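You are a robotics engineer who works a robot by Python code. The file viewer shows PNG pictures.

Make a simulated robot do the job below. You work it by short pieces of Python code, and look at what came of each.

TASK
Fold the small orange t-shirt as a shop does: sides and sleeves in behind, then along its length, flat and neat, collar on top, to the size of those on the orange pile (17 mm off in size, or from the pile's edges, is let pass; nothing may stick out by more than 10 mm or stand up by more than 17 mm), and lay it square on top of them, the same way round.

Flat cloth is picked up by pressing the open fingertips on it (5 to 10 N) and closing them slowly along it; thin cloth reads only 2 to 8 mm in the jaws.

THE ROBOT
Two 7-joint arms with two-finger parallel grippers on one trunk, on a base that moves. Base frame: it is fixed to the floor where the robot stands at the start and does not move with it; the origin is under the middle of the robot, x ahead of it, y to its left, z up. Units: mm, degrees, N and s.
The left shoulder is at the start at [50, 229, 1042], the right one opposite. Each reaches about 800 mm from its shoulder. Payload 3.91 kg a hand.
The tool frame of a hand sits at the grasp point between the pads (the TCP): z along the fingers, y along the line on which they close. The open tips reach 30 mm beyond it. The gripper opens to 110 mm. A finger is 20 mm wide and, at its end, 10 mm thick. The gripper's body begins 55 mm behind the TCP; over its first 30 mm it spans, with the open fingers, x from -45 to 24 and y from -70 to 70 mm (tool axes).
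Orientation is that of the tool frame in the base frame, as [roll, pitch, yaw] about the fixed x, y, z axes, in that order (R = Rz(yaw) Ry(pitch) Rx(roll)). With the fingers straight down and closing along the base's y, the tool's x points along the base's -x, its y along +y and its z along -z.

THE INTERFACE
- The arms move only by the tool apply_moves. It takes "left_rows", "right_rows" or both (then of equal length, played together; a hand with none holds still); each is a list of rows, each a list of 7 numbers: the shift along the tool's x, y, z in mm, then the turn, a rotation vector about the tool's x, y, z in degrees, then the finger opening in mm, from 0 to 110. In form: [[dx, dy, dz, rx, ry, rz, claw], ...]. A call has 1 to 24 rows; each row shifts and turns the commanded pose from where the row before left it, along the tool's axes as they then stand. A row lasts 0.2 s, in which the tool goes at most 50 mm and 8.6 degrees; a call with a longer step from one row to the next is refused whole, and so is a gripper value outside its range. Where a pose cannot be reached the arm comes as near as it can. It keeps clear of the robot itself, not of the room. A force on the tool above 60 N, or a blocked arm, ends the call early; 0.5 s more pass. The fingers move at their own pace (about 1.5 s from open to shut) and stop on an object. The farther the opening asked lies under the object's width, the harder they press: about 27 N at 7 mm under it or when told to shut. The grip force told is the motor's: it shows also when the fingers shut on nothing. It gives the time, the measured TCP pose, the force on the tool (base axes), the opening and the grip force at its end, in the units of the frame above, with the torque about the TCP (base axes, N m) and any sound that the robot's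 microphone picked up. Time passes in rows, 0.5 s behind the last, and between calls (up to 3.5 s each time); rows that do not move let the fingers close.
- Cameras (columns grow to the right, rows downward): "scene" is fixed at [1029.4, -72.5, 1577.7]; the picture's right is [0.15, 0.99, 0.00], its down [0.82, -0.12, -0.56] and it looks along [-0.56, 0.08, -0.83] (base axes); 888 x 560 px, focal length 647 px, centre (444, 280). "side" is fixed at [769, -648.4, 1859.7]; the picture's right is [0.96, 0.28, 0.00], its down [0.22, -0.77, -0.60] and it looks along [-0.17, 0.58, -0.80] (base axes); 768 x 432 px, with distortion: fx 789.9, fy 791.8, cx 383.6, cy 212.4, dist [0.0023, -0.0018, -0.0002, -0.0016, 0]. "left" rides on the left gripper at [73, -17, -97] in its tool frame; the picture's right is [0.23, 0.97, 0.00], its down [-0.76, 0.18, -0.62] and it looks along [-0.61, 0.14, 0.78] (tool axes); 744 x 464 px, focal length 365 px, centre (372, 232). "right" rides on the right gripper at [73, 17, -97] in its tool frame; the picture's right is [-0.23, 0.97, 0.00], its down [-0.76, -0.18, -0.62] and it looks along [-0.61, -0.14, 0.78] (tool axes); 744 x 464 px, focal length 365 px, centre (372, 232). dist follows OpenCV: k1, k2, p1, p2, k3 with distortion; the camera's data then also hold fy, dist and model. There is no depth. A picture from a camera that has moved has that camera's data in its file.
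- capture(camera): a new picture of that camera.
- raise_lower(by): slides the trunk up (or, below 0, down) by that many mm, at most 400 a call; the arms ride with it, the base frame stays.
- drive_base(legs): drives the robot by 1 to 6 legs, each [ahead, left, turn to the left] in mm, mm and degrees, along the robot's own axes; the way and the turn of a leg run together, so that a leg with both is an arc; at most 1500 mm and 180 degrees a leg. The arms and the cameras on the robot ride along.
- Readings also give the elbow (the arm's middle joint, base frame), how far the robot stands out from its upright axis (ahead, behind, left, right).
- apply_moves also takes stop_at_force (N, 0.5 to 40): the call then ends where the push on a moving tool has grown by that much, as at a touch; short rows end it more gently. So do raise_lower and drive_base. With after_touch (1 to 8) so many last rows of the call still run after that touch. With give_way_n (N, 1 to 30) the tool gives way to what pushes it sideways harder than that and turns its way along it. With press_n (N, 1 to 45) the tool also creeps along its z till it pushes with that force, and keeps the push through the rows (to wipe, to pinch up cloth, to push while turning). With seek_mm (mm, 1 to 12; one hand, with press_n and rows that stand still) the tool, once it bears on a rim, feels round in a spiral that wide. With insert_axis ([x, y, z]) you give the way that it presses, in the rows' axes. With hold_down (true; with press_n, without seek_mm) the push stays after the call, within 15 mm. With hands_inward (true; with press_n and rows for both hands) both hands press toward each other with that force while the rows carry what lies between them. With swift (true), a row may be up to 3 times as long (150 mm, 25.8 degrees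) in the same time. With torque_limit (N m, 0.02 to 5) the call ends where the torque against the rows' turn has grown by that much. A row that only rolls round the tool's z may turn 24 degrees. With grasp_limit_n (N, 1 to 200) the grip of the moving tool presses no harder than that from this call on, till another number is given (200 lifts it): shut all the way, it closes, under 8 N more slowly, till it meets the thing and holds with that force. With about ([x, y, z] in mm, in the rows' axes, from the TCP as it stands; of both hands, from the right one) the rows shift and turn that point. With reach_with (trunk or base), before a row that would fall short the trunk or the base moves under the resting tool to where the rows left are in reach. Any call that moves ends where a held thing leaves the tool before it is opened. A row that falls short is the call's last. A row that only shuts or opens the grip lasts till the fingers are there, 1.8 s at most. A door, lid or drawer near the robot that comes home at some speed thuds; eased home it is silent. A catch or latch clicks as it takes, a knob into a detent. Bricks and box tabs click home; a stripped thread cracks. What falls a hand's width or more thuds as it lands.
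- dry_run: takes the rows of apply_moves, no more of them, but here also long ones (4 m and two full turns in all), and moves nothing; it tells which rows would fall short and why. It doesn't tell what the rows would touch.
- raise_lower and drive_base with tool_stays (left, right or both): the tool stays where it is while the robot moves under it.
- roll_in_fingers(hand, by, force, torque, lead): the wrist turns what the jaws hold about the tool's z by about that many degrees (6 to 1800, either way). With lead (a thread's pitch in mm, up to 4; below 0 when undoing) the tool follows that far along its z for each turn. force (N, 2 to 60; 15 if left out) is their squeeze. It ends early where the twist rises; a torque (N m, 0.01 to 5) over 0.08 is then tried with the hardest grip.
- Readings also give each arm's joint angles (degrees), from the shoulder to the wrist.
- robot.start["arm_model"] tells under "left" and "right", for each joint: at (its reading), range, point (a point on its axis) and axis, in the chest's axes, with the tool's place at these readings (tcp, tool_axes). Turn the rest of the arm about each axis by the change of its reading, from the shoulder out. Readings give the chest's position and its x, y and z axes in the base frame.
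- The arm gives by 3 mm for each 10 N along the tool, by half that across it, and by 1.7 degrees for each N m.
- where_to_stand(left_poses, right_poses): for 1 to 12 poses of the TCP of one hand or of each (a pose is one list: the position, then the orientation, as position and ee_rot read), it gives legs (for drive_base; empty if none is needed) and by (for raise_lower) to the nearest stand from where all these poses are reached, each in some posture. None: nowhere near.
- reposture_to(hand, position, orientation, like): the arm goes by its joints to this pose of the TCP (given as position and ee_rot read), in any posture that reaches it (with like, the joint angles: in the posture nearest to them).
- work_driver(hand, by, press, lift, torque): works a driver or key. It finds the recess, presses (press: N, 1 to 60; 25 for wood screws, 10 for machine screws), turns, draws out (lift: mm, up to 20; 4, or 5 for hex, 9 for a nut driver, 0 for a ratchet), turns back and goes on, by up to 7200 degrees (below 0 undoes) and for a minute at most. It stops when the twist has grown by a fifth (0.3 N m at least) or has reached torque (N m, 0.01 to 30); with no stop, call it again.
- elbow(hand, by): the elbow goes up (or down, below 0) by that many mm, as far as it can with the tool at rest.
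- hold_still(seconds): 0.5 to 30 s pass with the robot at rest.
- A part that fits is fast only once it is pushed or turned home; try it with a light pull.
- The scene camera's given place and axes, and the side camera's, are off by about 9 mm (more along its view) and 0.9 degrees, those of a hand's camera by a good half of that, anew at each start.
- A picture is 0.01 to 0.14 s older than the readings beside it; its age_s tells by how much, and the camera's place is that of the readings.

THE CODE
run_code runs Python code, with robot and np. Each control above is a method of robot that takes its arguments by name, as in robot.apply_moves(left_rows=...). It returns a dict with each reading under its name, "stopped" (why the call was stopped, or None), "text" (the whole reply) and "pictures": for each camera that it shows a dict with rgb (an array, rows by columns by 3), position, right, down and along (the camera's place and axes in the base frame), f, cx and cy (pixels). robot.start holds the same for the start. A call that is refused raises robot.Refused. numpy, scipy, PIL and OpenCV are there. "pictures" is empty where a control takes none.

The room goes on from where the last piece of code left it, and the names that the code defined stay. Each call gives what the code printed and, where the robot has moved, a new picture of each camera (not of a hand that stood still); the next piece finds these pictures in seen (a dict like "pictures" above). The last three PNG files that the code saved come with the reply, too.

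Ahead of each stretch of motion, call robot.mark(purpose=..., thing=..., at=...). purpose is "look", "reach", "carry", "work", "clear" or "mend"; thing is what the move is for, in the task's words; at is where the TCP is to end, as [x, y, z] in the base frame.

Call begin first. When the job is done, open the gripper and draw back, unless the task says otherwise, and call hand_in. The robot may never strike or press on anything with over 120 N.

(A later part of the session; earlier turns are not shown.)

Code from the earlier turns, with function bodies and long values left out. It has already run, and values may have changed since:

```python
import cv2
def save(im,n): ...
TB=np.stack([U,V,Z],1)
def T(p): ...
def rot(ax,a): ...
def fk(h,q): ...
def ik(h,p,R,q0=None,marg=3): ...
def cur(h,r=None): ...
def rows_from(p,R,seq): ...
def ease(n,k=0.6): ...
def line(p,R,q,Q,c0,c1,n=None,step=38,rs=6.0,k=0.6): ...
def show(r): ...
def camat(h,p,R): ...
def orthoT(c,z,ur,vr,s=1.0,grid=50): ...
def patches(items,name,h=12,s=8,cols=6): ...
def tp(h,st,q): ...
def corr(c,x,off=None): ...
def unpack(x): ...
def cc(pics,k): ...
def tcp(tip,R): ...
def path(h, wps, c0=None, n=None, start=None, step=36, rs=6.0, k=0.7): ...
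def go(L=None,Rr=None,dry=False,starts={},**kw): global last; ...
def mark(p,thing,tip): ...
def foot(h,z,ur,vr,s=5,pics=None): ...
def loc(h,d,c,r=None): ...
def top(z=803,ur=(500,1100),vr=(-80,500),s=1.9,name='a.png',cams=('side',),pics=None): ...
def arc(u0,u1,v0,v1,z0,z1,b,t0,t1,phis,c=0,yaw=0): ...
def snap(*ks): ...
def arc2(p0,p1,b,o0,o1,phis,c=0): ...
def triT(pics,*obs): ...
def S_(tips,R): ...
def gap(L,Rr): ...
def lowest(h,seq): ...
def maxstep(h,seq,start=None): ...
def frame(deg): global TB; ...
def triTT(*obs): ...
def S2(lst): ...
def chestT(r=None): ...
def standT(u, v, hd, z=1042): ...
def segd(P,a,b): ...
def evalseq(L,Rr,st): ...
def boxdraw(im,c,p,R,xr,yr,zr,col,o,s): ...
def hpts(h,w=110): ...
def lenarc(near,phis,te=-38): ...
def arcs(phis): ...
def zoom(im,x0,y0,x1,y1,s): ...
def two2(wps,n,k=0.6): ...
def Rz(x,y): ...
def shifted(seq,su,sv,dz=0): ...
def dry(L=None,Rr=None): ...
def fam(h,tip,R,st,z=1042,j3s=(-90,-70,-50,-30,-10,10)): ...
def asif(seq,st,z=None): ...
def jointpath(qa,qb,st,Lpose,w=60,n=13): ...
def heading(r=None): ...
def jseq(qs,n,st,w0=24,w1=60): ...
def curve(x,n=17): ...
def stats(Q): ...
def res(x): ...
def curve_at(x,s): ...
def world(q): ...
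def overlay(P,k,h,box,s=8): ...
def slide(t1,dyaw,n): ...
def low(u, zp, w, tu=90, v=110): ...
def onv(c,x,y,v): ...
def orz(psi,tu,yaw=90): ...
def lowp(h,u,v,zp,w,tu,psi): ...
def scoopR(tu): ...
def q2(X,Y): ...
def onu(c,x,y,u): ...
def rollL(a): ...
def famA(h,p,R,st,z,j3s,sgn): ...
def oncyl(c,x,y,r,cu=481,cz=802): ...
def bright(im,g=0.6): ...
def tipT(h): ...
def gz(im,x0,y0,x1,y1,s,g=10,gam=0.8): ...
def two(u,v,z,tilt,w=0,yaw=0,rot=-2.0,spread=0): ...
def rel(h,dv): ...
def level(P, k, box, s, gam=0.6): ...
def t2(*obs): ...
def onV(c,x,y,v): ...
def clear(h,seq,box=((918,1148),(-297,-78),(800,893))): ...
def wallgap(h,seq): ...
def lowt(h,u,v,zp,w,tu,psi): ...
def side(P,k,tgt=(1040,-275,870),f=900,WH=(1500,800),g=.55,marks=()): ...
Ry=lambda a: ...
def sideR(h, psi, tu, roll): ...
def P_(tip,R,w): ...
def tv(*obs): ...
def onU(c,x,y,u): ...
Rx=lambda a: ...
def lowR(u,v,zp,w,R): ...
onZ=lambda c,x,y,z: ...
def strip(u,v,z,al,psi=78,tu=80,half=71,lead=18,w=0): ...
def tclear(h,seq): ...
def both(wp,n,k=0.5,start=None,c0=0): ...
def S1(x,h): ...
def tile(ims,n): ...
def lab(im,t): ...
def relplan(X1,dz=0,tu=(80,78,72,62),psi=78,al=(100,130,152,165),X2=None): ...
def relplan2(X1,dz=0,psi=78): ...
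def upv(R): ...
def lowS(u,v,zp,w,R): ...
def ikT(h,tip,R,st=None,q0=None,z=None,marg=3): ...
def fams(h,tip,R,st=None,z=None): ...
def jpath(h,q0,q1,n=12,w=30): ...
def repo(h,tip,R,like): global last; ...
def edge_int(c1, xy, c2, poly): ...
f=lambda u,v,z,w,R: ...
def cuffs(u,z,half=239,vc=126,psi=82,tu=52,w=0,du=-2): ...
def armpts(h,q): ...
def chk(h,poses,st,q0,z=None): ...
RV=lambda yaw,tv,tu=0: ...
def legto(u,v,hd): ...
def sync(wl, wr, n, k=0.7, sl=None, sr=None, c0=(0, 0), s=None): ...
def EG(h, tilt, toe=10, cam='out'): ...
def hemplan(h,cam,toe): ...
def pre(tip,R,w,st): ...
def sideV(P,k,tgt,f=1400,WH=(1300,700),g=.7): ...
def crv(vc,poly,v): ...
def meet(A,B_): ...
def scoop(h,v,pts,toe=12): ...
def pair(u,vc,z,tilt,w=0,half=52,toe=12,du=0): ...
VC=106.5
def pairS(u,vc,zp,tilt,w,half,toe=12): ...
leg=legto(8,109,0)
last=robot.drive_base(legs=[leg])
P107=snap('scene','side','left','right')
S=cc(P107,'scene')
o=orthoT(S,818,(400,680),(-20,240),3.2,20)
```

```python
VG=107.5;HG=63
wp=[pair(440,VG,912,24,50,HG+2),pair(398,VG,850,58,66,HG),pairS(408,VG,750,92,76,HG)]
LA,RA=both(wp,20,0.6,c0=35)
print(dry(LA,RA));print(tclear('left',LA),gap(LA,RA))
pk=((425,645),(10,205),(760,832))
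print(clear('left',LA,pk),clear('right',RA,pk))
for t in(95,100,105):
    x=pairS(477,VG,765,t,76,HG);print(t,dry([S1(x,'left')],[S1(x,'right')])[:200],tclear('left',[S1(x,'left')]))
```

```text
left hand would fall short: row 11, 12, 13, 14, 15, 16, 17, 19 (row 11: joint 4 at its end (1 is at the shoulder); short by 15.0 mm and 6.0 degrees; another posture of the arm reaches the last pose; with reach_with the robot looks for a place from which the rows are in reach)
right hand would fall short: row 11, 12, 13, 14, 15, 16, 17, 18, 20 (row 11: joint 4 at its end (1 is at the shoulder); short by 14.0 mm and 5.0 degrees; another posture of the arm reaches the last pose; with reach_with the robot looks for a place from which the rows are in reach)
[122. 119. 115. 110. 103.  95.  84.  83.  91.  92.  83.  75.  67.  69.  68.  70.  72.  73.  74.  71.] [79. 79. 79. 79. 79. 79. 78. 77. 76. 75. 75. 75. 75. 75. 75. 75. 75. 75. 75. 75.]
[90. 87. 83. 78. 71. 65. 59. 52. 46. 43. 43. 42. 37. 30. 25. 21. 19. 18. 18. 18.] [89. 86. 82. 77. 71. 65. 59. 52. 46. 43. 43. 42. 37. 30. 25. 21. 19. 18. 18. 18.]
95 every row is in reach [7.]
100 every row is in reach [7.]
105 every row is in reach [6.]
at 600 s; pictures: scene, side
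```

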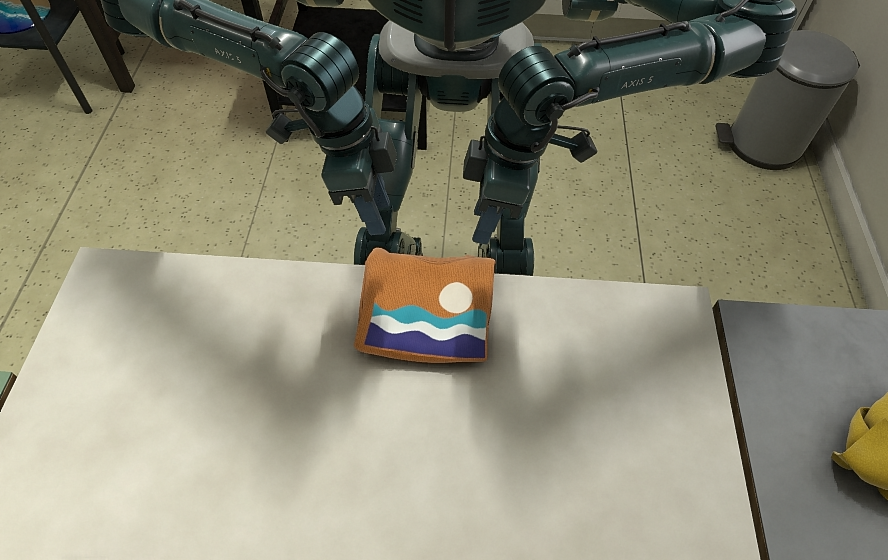

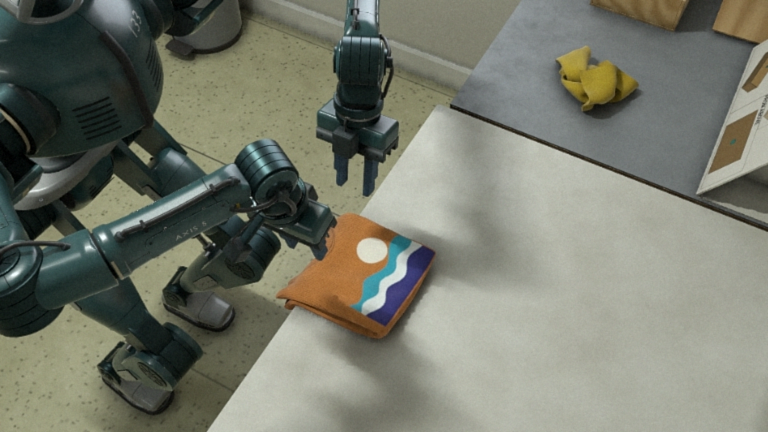

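```python
cands={
'a':[pair(440,VG,900,14,46,HG+2),pair(408,VG,835,38,60,HG),pairS(412,VG,748,76,76,HG)],
'b':[pair(440,VG,900,14,46,HG+2),pair(405,VG,830,34,60,HG),pairS(415,VG,745,84,76,HG)],
'c':[pair(440,VG,900,14,46,HG+2),pair(405,VG,830,34,60,HG),pairS(420,VG,745,90,76,HG)],
}
for k,wp in cands.items():
    LA,RA=both(wp,20,0.6,c0=35)
    print(k,dry(LA,RA)[:260]);print(clear('left',LA,pk))
```

```text
a every row is in reach
[86. 80. 71. 63. 54. 44. 37. 34. 25. 18. 12.  7.  2.  0.  0.  0.  0.  0.  0.  0.]
b every row is in reach
[86. 79. 70. 60. 48. 38. 27. 15.  9.  4.  0.  0.  0.  0.  0.  0.  0.  0.  0.  0.]
c every row is in reach
[86. 78. 68. 58. 45. 37. 21. 12.  7.  2.  0.  0.  1.  0.  0.  1.  2.  3.  3.  3.]
at 600 s; pictures: scene, side
```

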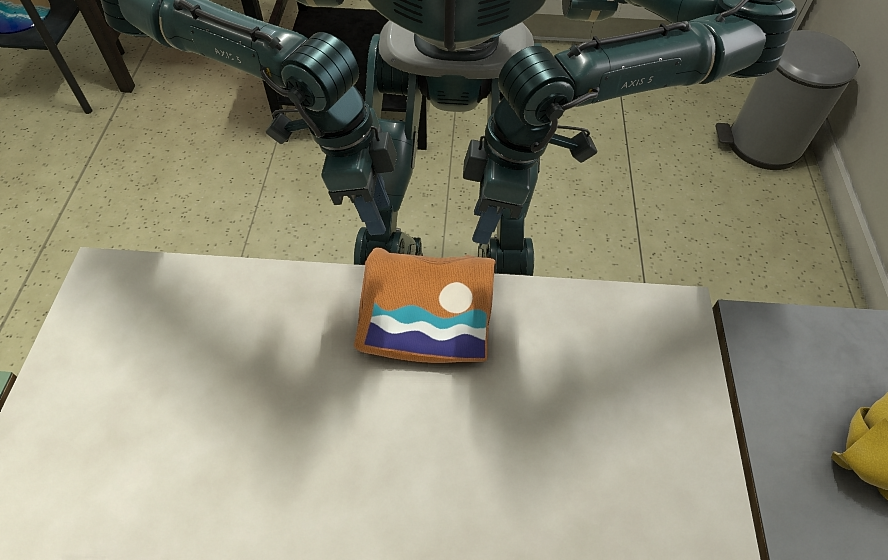

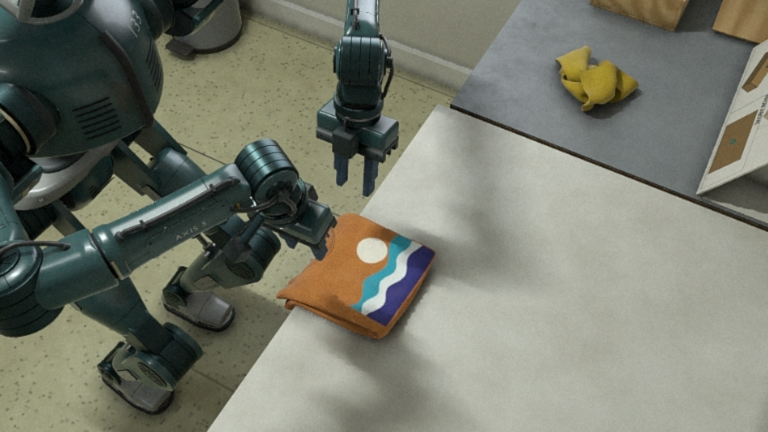

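```python
prof=np.array([(433,762),(433,780),(445,803),(465,822),(490,830),(645,832),(645,800),(481,800),(470,775)],np.float32)
def pclear(h,seq):
    out=[]
    for p,R,w in seq:
        q=(hpts(h,w)@R.T+p)@TB;q=q[(q[:,1]>5)&(q[:,1]<210)]
        out.append(min(-cv2.pointPolygonTest(prof,(float(a),float(b)),True) for a,b in q[:,[0,2]]))
    return np.array(out).round()
cands['d']=[pair(438,VG,900,14,46,HG+2),pair(402,VG,832,38,62,HG),pairS(414,VG,746,88,80,HG)]
for k,wp in cands.items():
    LA,RA=both(wp,20,0.6,c0=35)
    print(k,dry(LA,RA)[:160]);print(pclear('left',LA))
```

```text
a every row is in reach
[92. 88. 83. 79. 74. 67. 59. 52. 46. 42. 39. 35. 32. 30. 28. 26. 25. 23. 23. 22.]
b every row is in reach
[92. 88. 83. 78. 70. 58. 46. 39. 36. 34. 32. 30. 28. 27. 27. 27. 26. 26. 25. 23.]
c every row is in reach
[92. 87. 82. 76. 67. 54. 43. 38. 36. 34. 32. 31. 30. 29. 29. 29. 26. 24. 22. 20.]
d every row is in reach
[92. 87. 82. 78. 71. 61. 53. 47. 44. 42. 39. 38. 36. 35. 35. 33. 30. 28. 25. 23.]
at 600 s; pictures: scene, side
```

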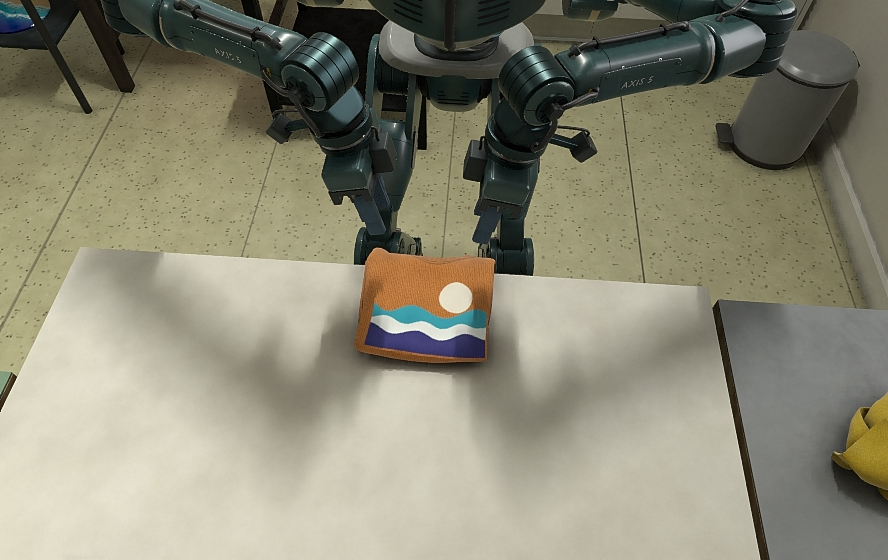

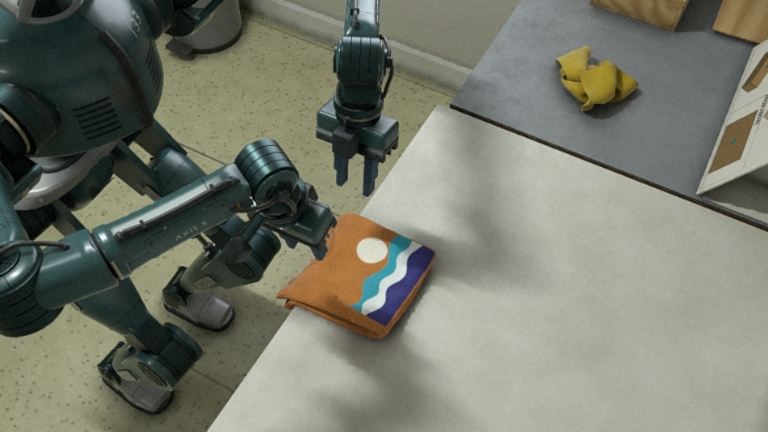

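```python
LA,RA=both(cands['d'],20,0.6,c0=35)
mark('reach','small orange t-shirt',(476,VG,805))
go(LA,RA)
P108=snap('scene','side','left','right')
a,va=sideV(P108,'right',(465,70,795),1000,(1200,700));b,vb=sideV(P108,'left',(465,145,795),1000,(1200,700))
save(a,'a.png');save(b,'b.png')
```

```text
t 605.4 stopped None
left tip [416.  169.7 785.7] z [ 0.98 -0.21 -0.03] y [0.03 0.   1.  ] F [ 0.2 -0.1  0.4] w 80.3 g 0.0 q [64.5, 28.7, -125.8, 125.7, -43.5, -100.5, 21.4]
right tip [416.9  44.1 785.7] z [ 0.98  0.21 -0.03] y [-0.04  0.   -1.  ] F [-0.7  0.2  0.2] w 80.5 g 0.2 q [66.3, 28.8, -127.9, 126.2, -42.9, -101.4, 23.2]
chest [   4.5  108.9 1041.7]
  > left joints allow a turn about the tool's z of: [210.0, -170.0]
  > right joints allow a turn about the tool's z of: [170.0, -210.0]
at 605 s; pictures: scene, right, left, side, a.png, b.png
```

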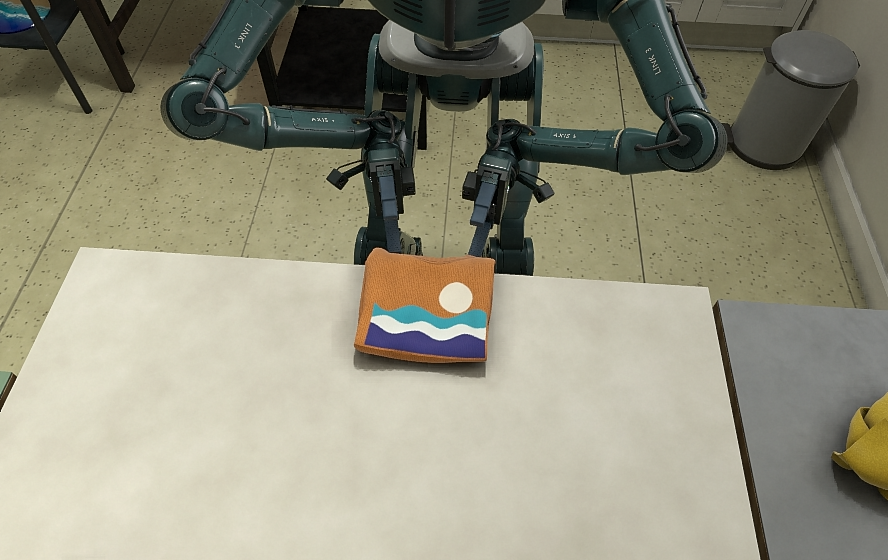

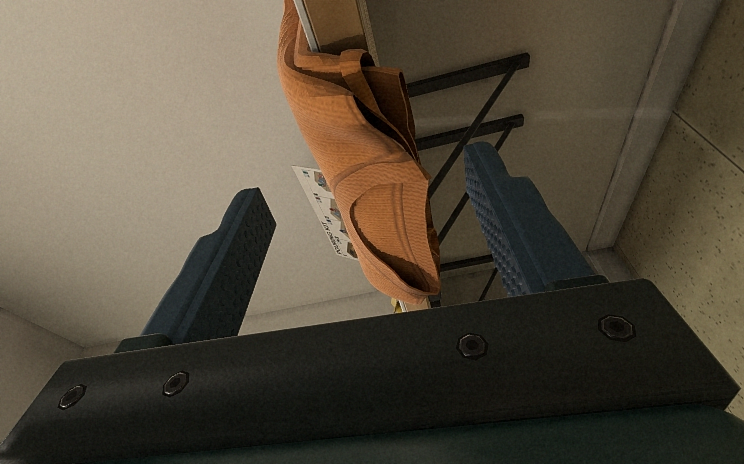

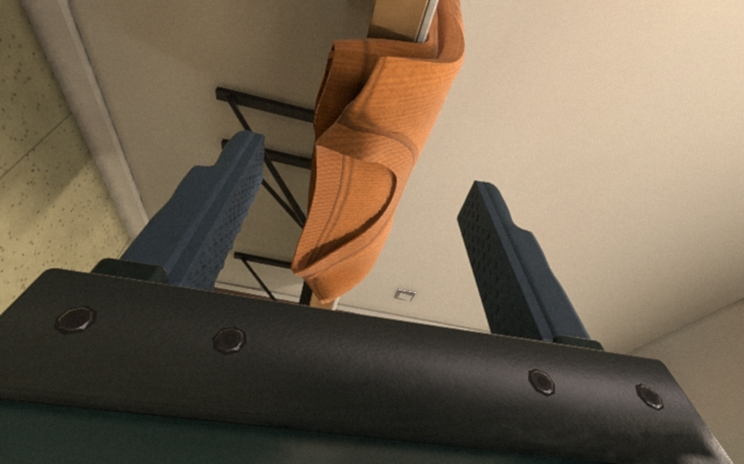

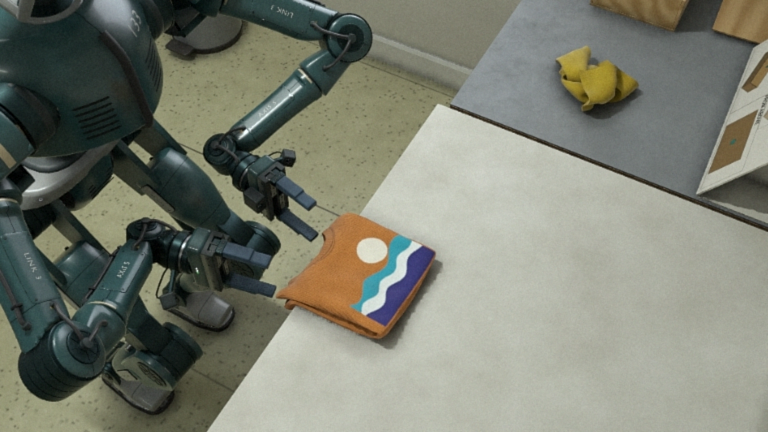

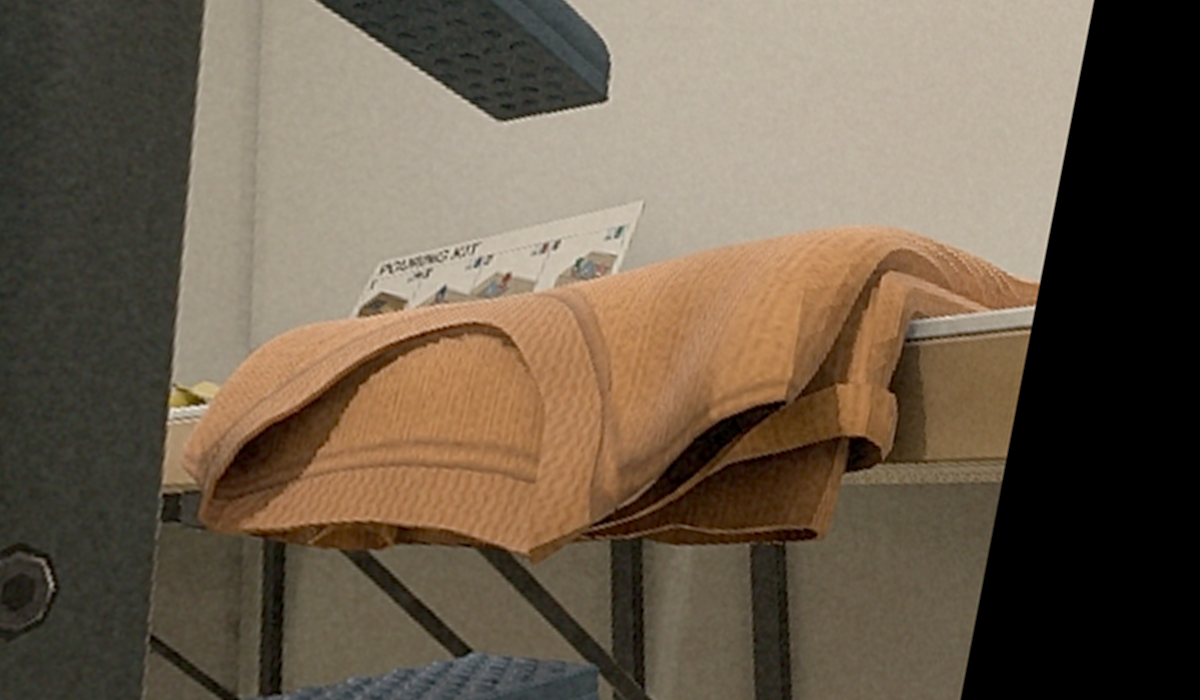

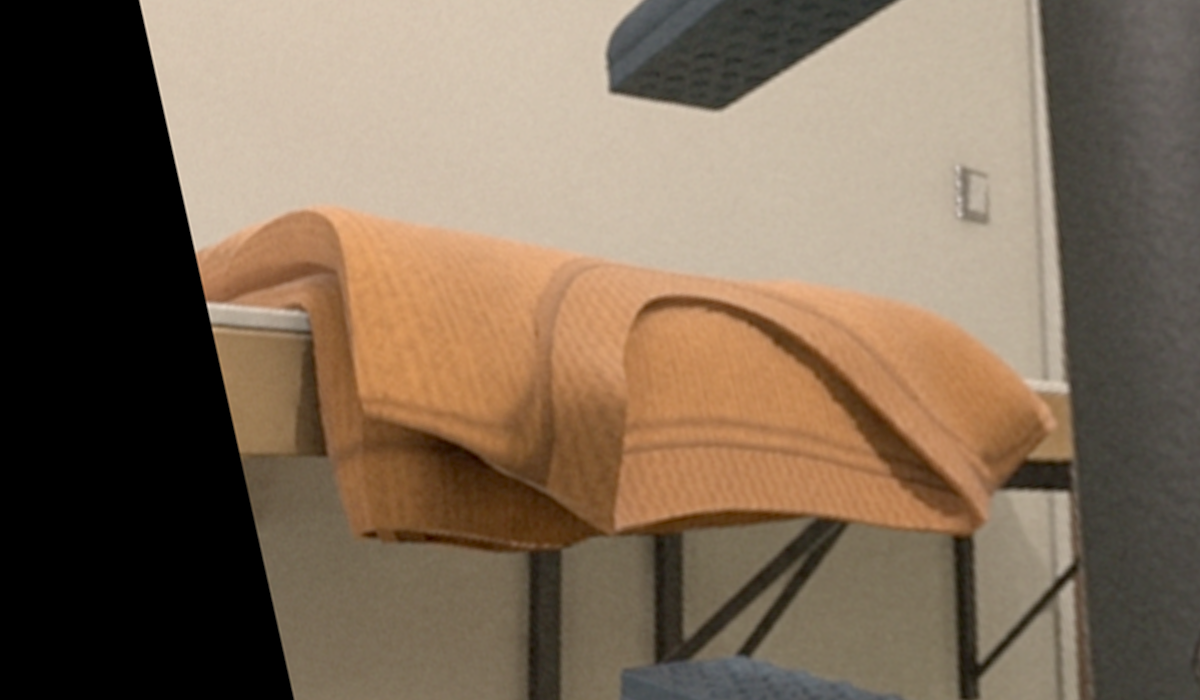

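```python
print('left cam',T(vb['position']).round(1),'right cam',T(va['position']).round(1))
for n,(x,y) in dict(edge_top=(310,312),edge_bot=(325,455)).items(): print('L',n,onU(vb,x,y,481))
for n,(x,y) in dict(edge_top=(908,323),edge_bot=(885,461),under=(885,483)).items(): print('R',n,onU(va,x,y,481))
for n,(x,y) in dict(hemcorner=(362,538),shoulder=(364,413),top=(330,208),hem_bend=(335,275)).items(): print('L',n,[onV(vb,x,y,v) for v in(192,196,200)])
for n,(x,y) in dict(hemcorner=(820,540),cuffbot=(885,462),cufftop=(895,393),shoulder=(785,402),top=(880,228),hem_bend=(885,272)).items(): print('R',n,[onV(va,x,y,v) for v in(14,18,22,30)])
print('tips',tv((va,531,560),(vb,983,530)),tv((va,207,525),(vb,613,532)))
print('shoulder r',tv((va,785,402),(vb,1055,422)),'shoulder l',tv((va,185,465),(vb,364,413)))
```

```text
left cam [309.1 264.9 775.2] right cam [308.2 -55.3 767.2]
L edge_top [481.  198.  799.8]
L edge_bot [481.  194.5 774.4]
R edge_top [481.   12.1 796.6]
R edge_bot [481.   17.4 772.1]
R under [481.   17.5 768.2]
L hemcorner [array([470.1, 192. , 760.5]), array([461.3, 196. , 761.3]), array([452.5, 200. , 762.1])]
L shoulder [array([470.5, 192. , 781.7]), array([461.7, 196. , 781.3]), array([452.8, 200. , 781. ])]
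L top [array([488., 192., 821.]), array([478.2, 196. , 818.5]), array([468.3, 200. , 816. ])]
L hem_bend [array([484.7, 192. , 807.7]), array([475.1, 196. , 805.9]), array([465.4, 200. , 804.1])]
R hemcorner [array([447.7,  14. , 759.6]), array([455.7,  18. , 759.1]), array([463.8,  22. , 758.7]), array([479.9,  30. , 757.8])]
R cuffbot [array([472.9,  14. , 771.7]), array([482.4,  18. , 772. ]), array([492. ,  22. , 772.2]), array([511. ,  30. , 772.7])]
R cufftop [array([478.5,  14. , 783.9]), array([488.3,  18. , 784.9]), array([498.2,  22. , 785.9]), array([517.8,  30. , 787.8])]
R shoulder [array([437.8,  14. , 779.6]), array([445.3,  18. , 780.3]), array([452.8,  22. , 781. ]), array([467.8,  30. , 782.5])]
R top [array([474.7,  14. , 813.1]), array([484.4,  18. , 815.8]), array([494. ,  22. , 818.4]), array([513.2,  30. , 823.7])]
R hem_bend [array([476.2,  14. , 805.4]), array([485.9,  18. , 807.6]), array([495.6,  22. , 809.8]), array([515. ,  30. , 814.2])]
tips (array([435.1,  60.9, 756.5]), [1.2, 1.2]) (array([436.2, 164.3, 760.5]), [1.8, 1.8])
shoulder r (array([441.6,  16. , 781.2]), [1.3, 1.3]) shoulder l (array([450.1, 201.3, 777.2]), [3.7, 3.7])
at 605 s; pictures: none, as the robot has not moved
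```

```python
wp=[pairS(455,VG,745,97,86,HG),pairS(484,VG,748,104,90,HG),pairS(475,VG,762,105,86,HG),pairS(468,VG,779,104,76,HG)]
LA,RA=sync([x['left'] for x in wp],[x['right'] for x in wp],18,0.5,c0=(80,80),s=[0,1,2,3,4.2])
print(dry(LA,RA));print(tclear('left',LA),tclear('right',RA),gap(LA,RA))
print(pclear('left',LA))
```

```text
every row is in reach
[57. 51. 43. 34. 27. 26. 26. 24. 23. 19. 14. 10.  6.  7.  9.  7.  8.  9.] [56. 51. 42. 34. 27. 26. 26. 24. 23. 19. 14. 10.  6.  7.  9.  7.  8.  9.] [74. 74. 74. 74. 75. 75. 75. 75. 75. 75. 75. 75. 75. 75. 75. 75. 75. 75.]
[20. 17. 17. 18. 19. 16. 12. 12. 14. 17. 16. 11.  7.  3. -1. -3. -5. -6.]
at 605 s; pictures: scene, side
```

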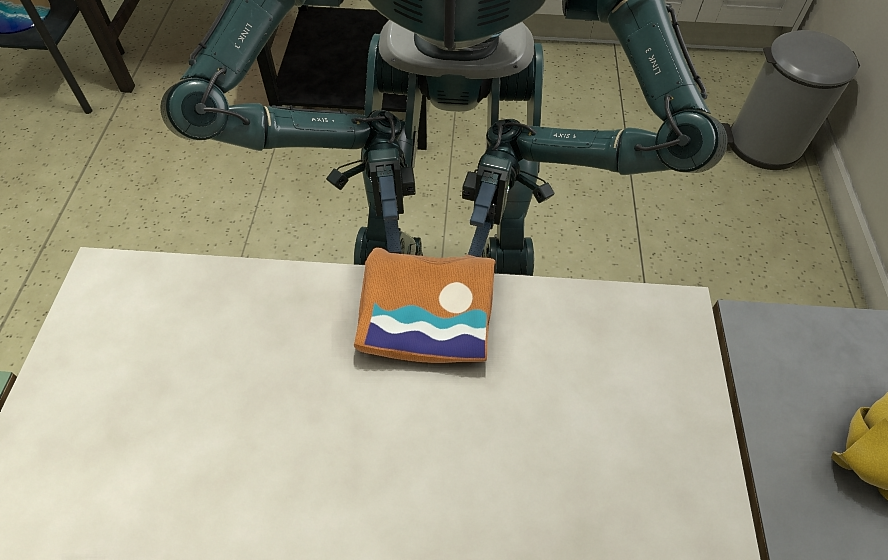

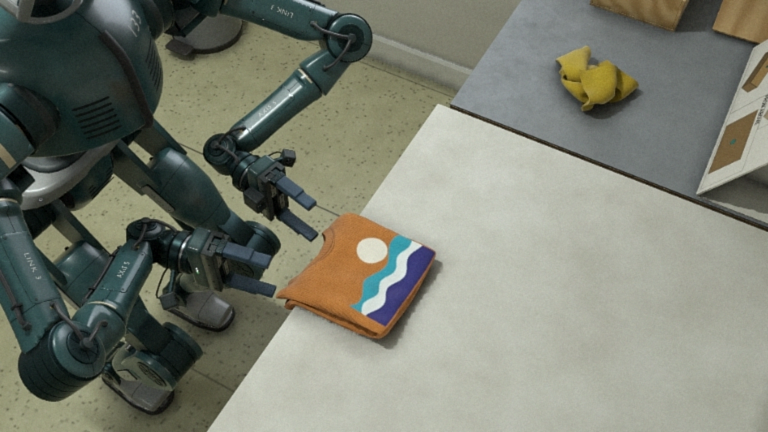

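```python
pts=[(452,744,91,86),(486,750,92,88),(485,762,92,86),(475,765,93,84),(468,772,94,80),(462,782,94,74)]
wp=[pairS(u,VG,z,t,w,HG) for u,z,t,w in pts]
LA,RA=sync([x['left'] for x in wp],[x['right'] for x in wp],22,0.4,c0=(80,80),s=[0,1.3,2.6,3.4,4.2,5,6])
print(tclear('left',LA),tclear('right',RA))
mark('reach','small orange t-shirt',(460,VG,807))
go(LA,RA,stop_at_force=None) if False else go(LA,RA)
P109=snap('scene','side','left','right')
a,va=sideV(P109,'right',(455,50,800),800,(1200,700));b,vb=sideV(P109,'left',(455,165,800),800,(1200,700))
save(a,'a.png');save(b,'b.png')
```

```text
[57. 52. 46. 40. 32. 28. 27. 26. 24. 21. 16. 10.  9.  8.  6.  8. 10. 11. 13. 14. 15. 16.] [56. 51. 45. 40. 32. 28. 27. 26. 24. 21. 16. 10.  9.  8.  6.  8. 10. 11. 13. 14. 15. 16.]
t 610.3 stopped None
left tip [459.6 170.5 818.9] z [ 0.98 -0.21  0.07] y [-0.07 -0.01  1.  ] F [-0.   0.1  0.5] w 72.9 g 0.0 q [65.5, 32.3, -118.6, 122.8, -45.5, -92.7, 18.7]
right tip [459.5  45.2 819.2] z [0.98 0.21 0.07] y [ 0.07 -0.   -1.  ] F [-0.1  0.5  0.4] w 74.5 g 0.0 q [65.3, 33.0, -118.7, 123.1, -46.1, -93.0, 18.8]
chest [   4.4  108.9 1041. ]
  > left joints allow a turn about the tool's z of: [210.0, -200.0]
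  > right joints allow a turn about the tool's z of: [200.0, -210.0]
at 610 s; pictures: scene, right, left, side, a.png, b.png
```

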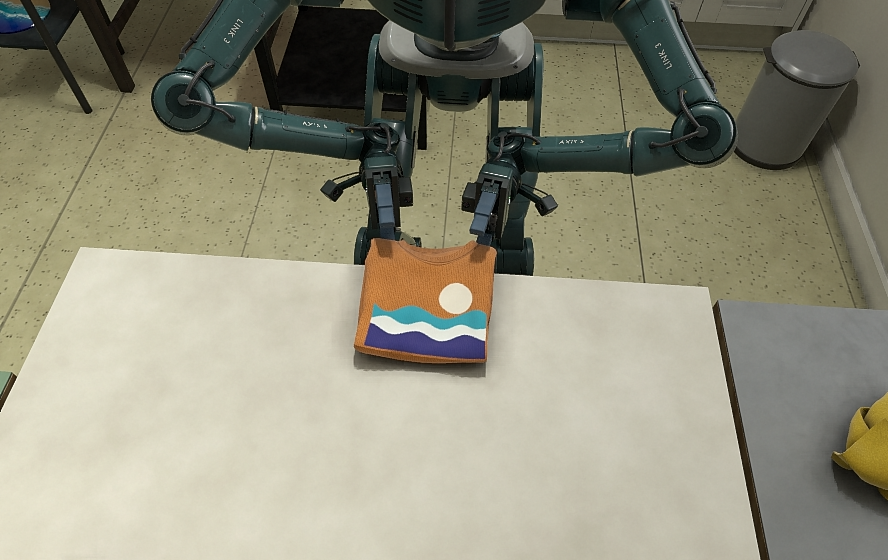

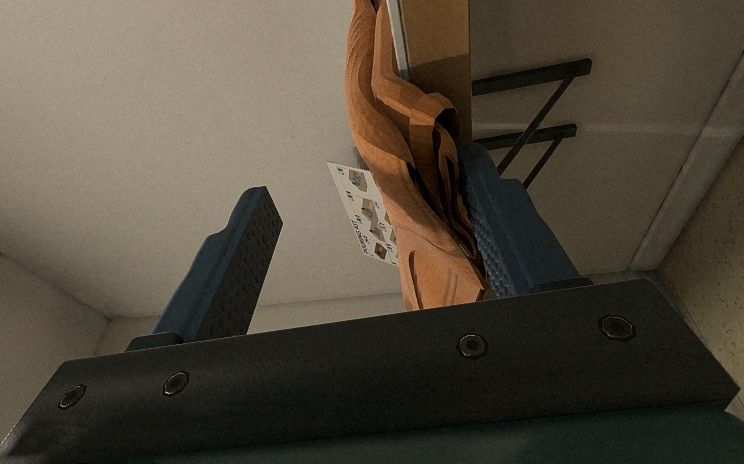

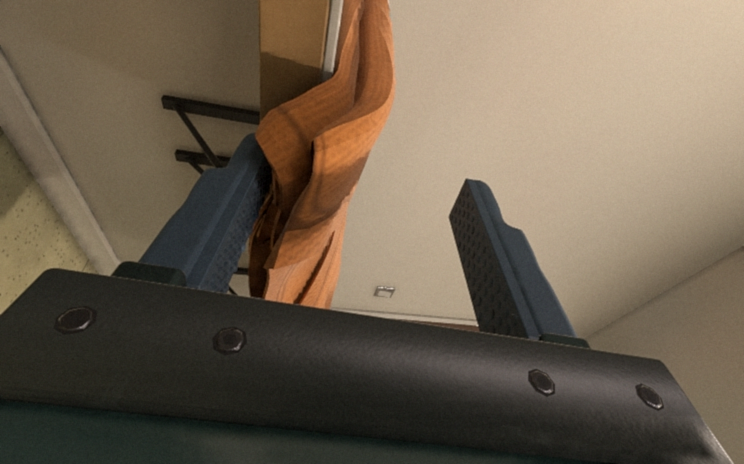

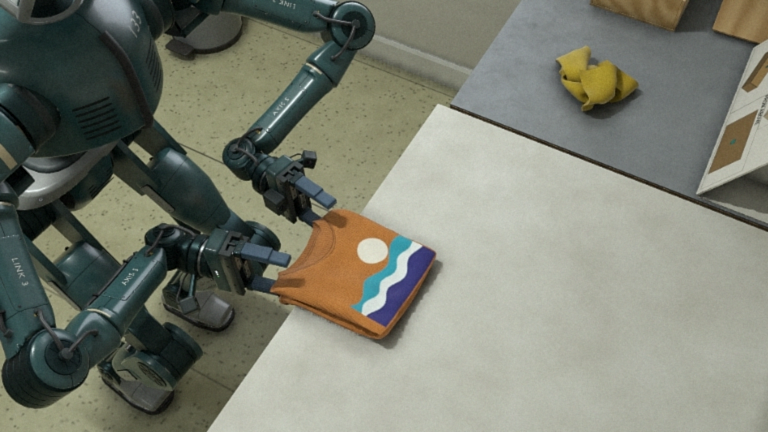

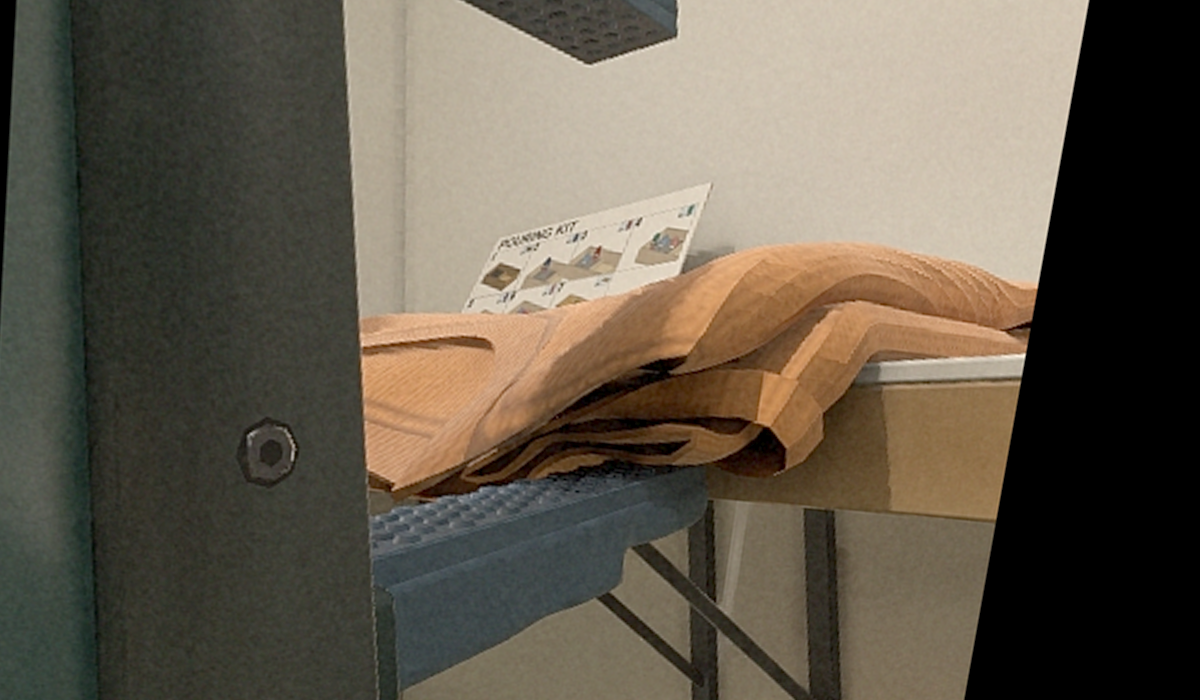

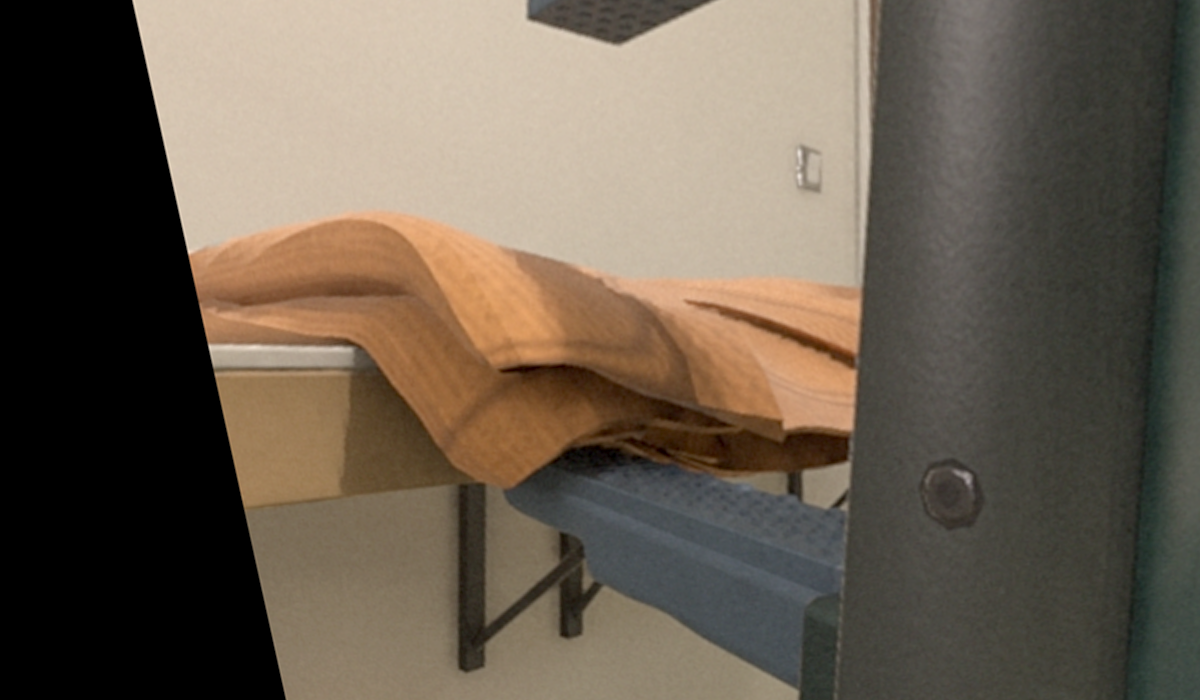

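```python
pts=[(465,793,93,62),(474,802,91,48)]
wp=[pairS(u,VG,z,t,w,HG) for u,z,t,w in pts]
LA,RA=sync([x['left'] for x in wp],[x['right'] for x in wp],8,0.4,c0=(74,74))
print(tclear('left',LA),tclear('right',RA))
go(LA,RA)
P110=snap('scene','side','left','right')
a,va=sideV(P110,'right',(460,45,810),800,(1200,700));b,vb=sideV(P110,'left',(460,170,810),800,(1200,700))
save(a,'a.png');save(b,'b.png');save(gz(P110['scene']['rgb'],340,200,520,375,5),'c.png')
```

```text
[16. 16. 15. 13. 12.  9.  7.  5.] [16. 16. 15. 13. 12.  9.  7.  5.]
t 612.5 stopped None
left tip [474.3 171.1 826.3] z [ 0.98 -0.21  0.02] y [-0.02  0.01  1.  ] F [-0.1  0.4  0.3] w 46.9 g 0.1 q [67.3, 33.5, -116.0, 123.5, -40.7, -89.4, 18.8]
right tip [472.9  43.6 826. ] z [0.98 0.2  0.02] y [ 0.02  0.   -1.  ] F [-0.7  0.5  0. ] w 47.6 g 0.1 q [68.0, 34.0, -117.2, 124.1, -40.4, -90.3, 19.1]
chest [   4.4  108.9 1041.3]
  > left joints allow a turn about the tool's z of: [220.0, -210.0]
  > right joints allow a turn about the tool's z of: [210.0, -220.0]
at 613 s; pictures: scene, right, left, side, a.png, b.png, c.png
```

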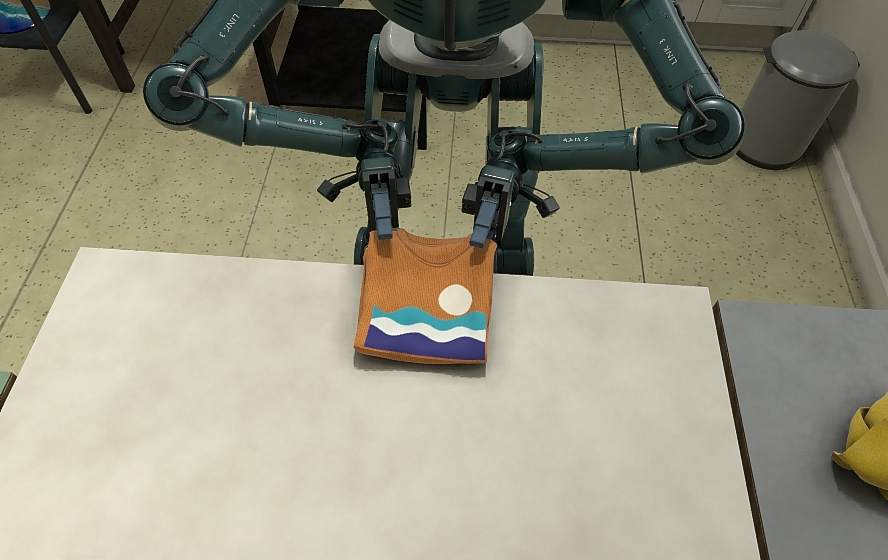

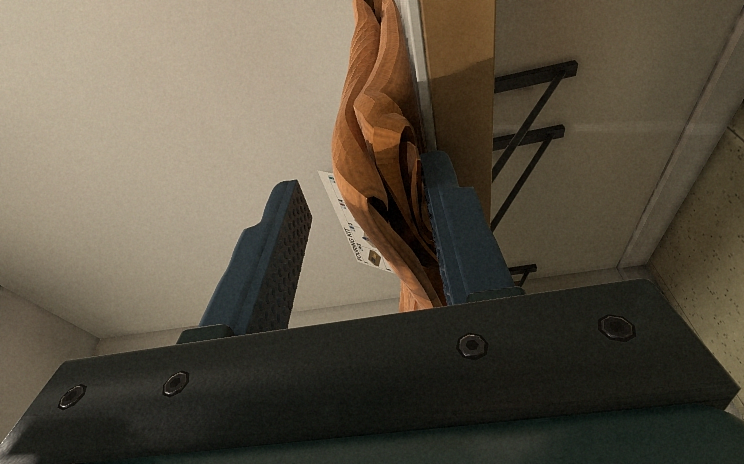

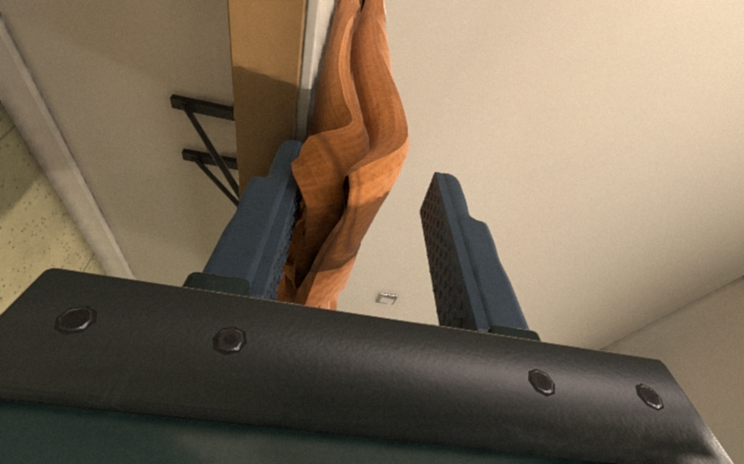

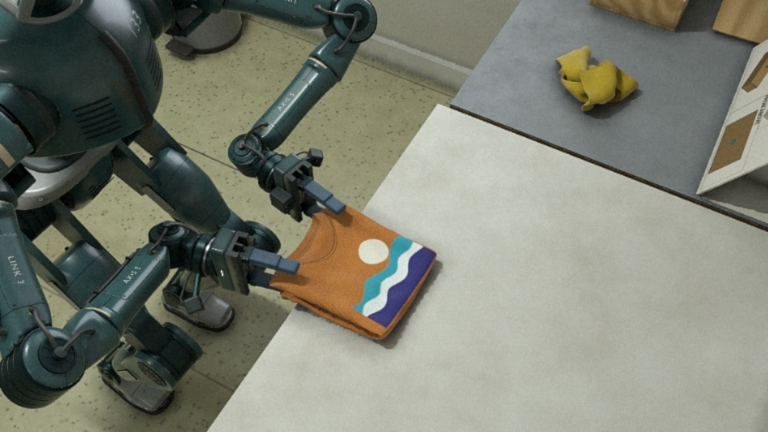

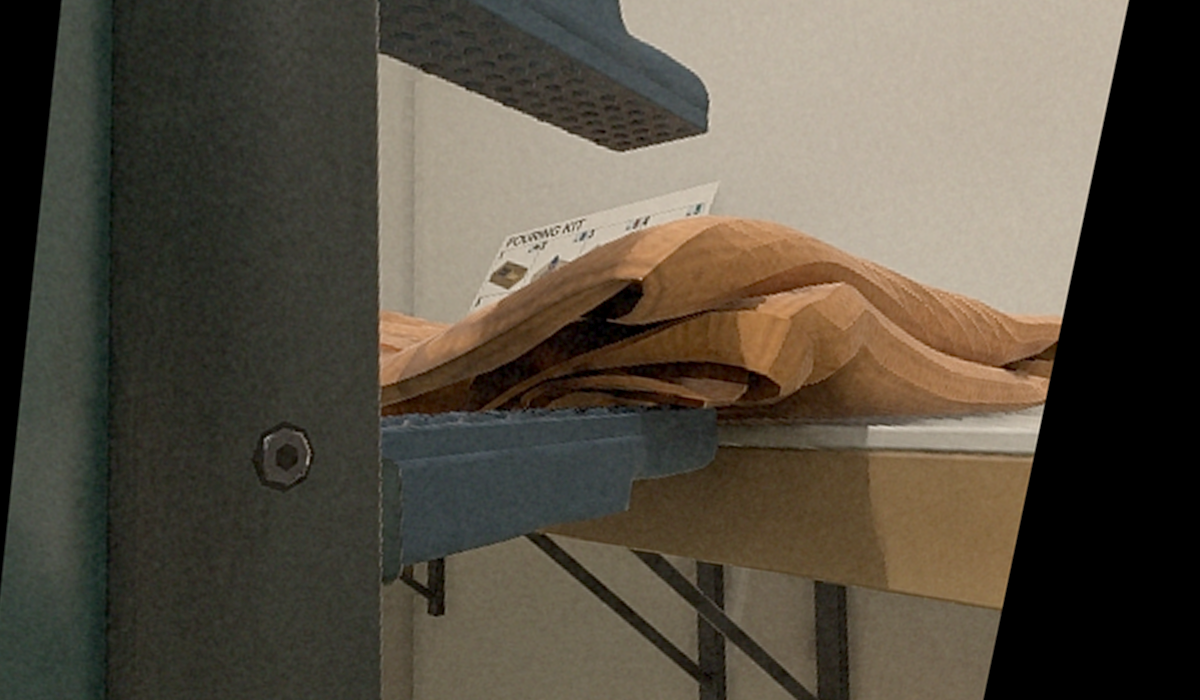

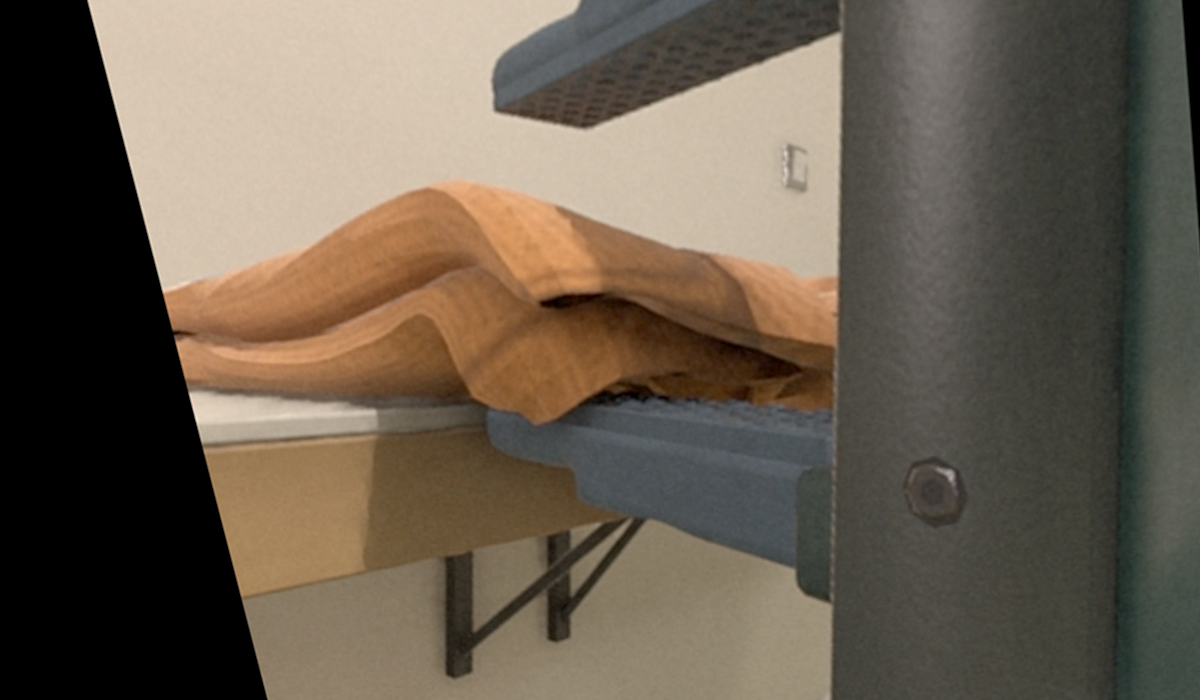

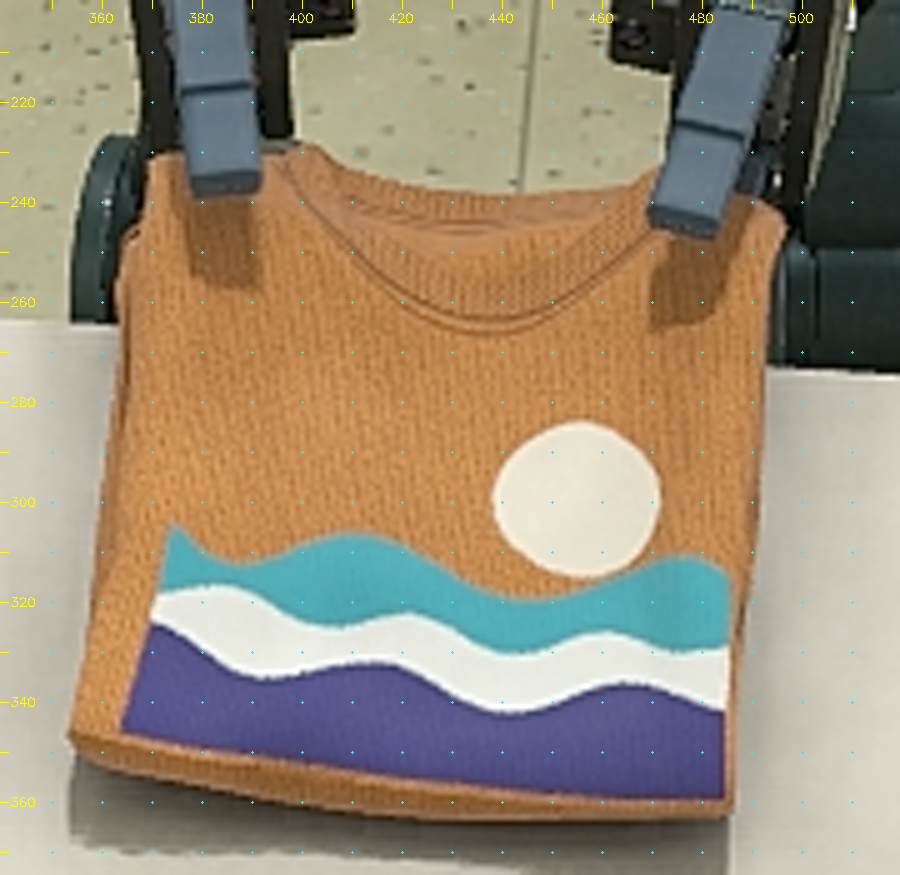

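```python
wp=[pairS(460,VG,803,90,36,HG)]
LA,RA=sync([x['left'] for x in wp],[x['right'] for x in wp],5,0.4,c0=(48,48))
go(LA,RA)
P111=snap('scene','side','left','right')
a,va=sideV(P111,'right',(450,45,810),800,(1200,700));b,vb=sideV(P111,'left',(450,170,810),800,(1200,700))
save(a,'a.png');save(b,'b.png');save(gz(P111['scene']['rgb'],340,200,520,375,5),'c.png')
```

```text
t 614.4 stopped None
left tip [459.3 170.5 820.6] z [ 0.98 -0.21 -0.01] y [0.01 0.   1.  ] F [-0.1  0.4  0.3] w 35.2 g 0.1 q [66.8, 33.1, -117.3, 125.6, -40.1, -91.7, 17.9]
right tip [460.6  45.2 820.8] z [ 0.98  0.21 -0.  ] y [-0. -0. -1.] F [-0.7  0.3  0. ] w 37.5 g 0.0 q [66.9, 34.0, -117.5, 125.8, -40.6, -91.4, 18.2]
chest [   4.5  109.  1041.2]
  > left joints allow a turn about the tool's z of: [220.0, -210.0]
  > right joints allow a turn about the tool's z of: [210.0, -220.0]
at 615 s; pictures: scene, right, left, side, a.png, b.png, c.png
```

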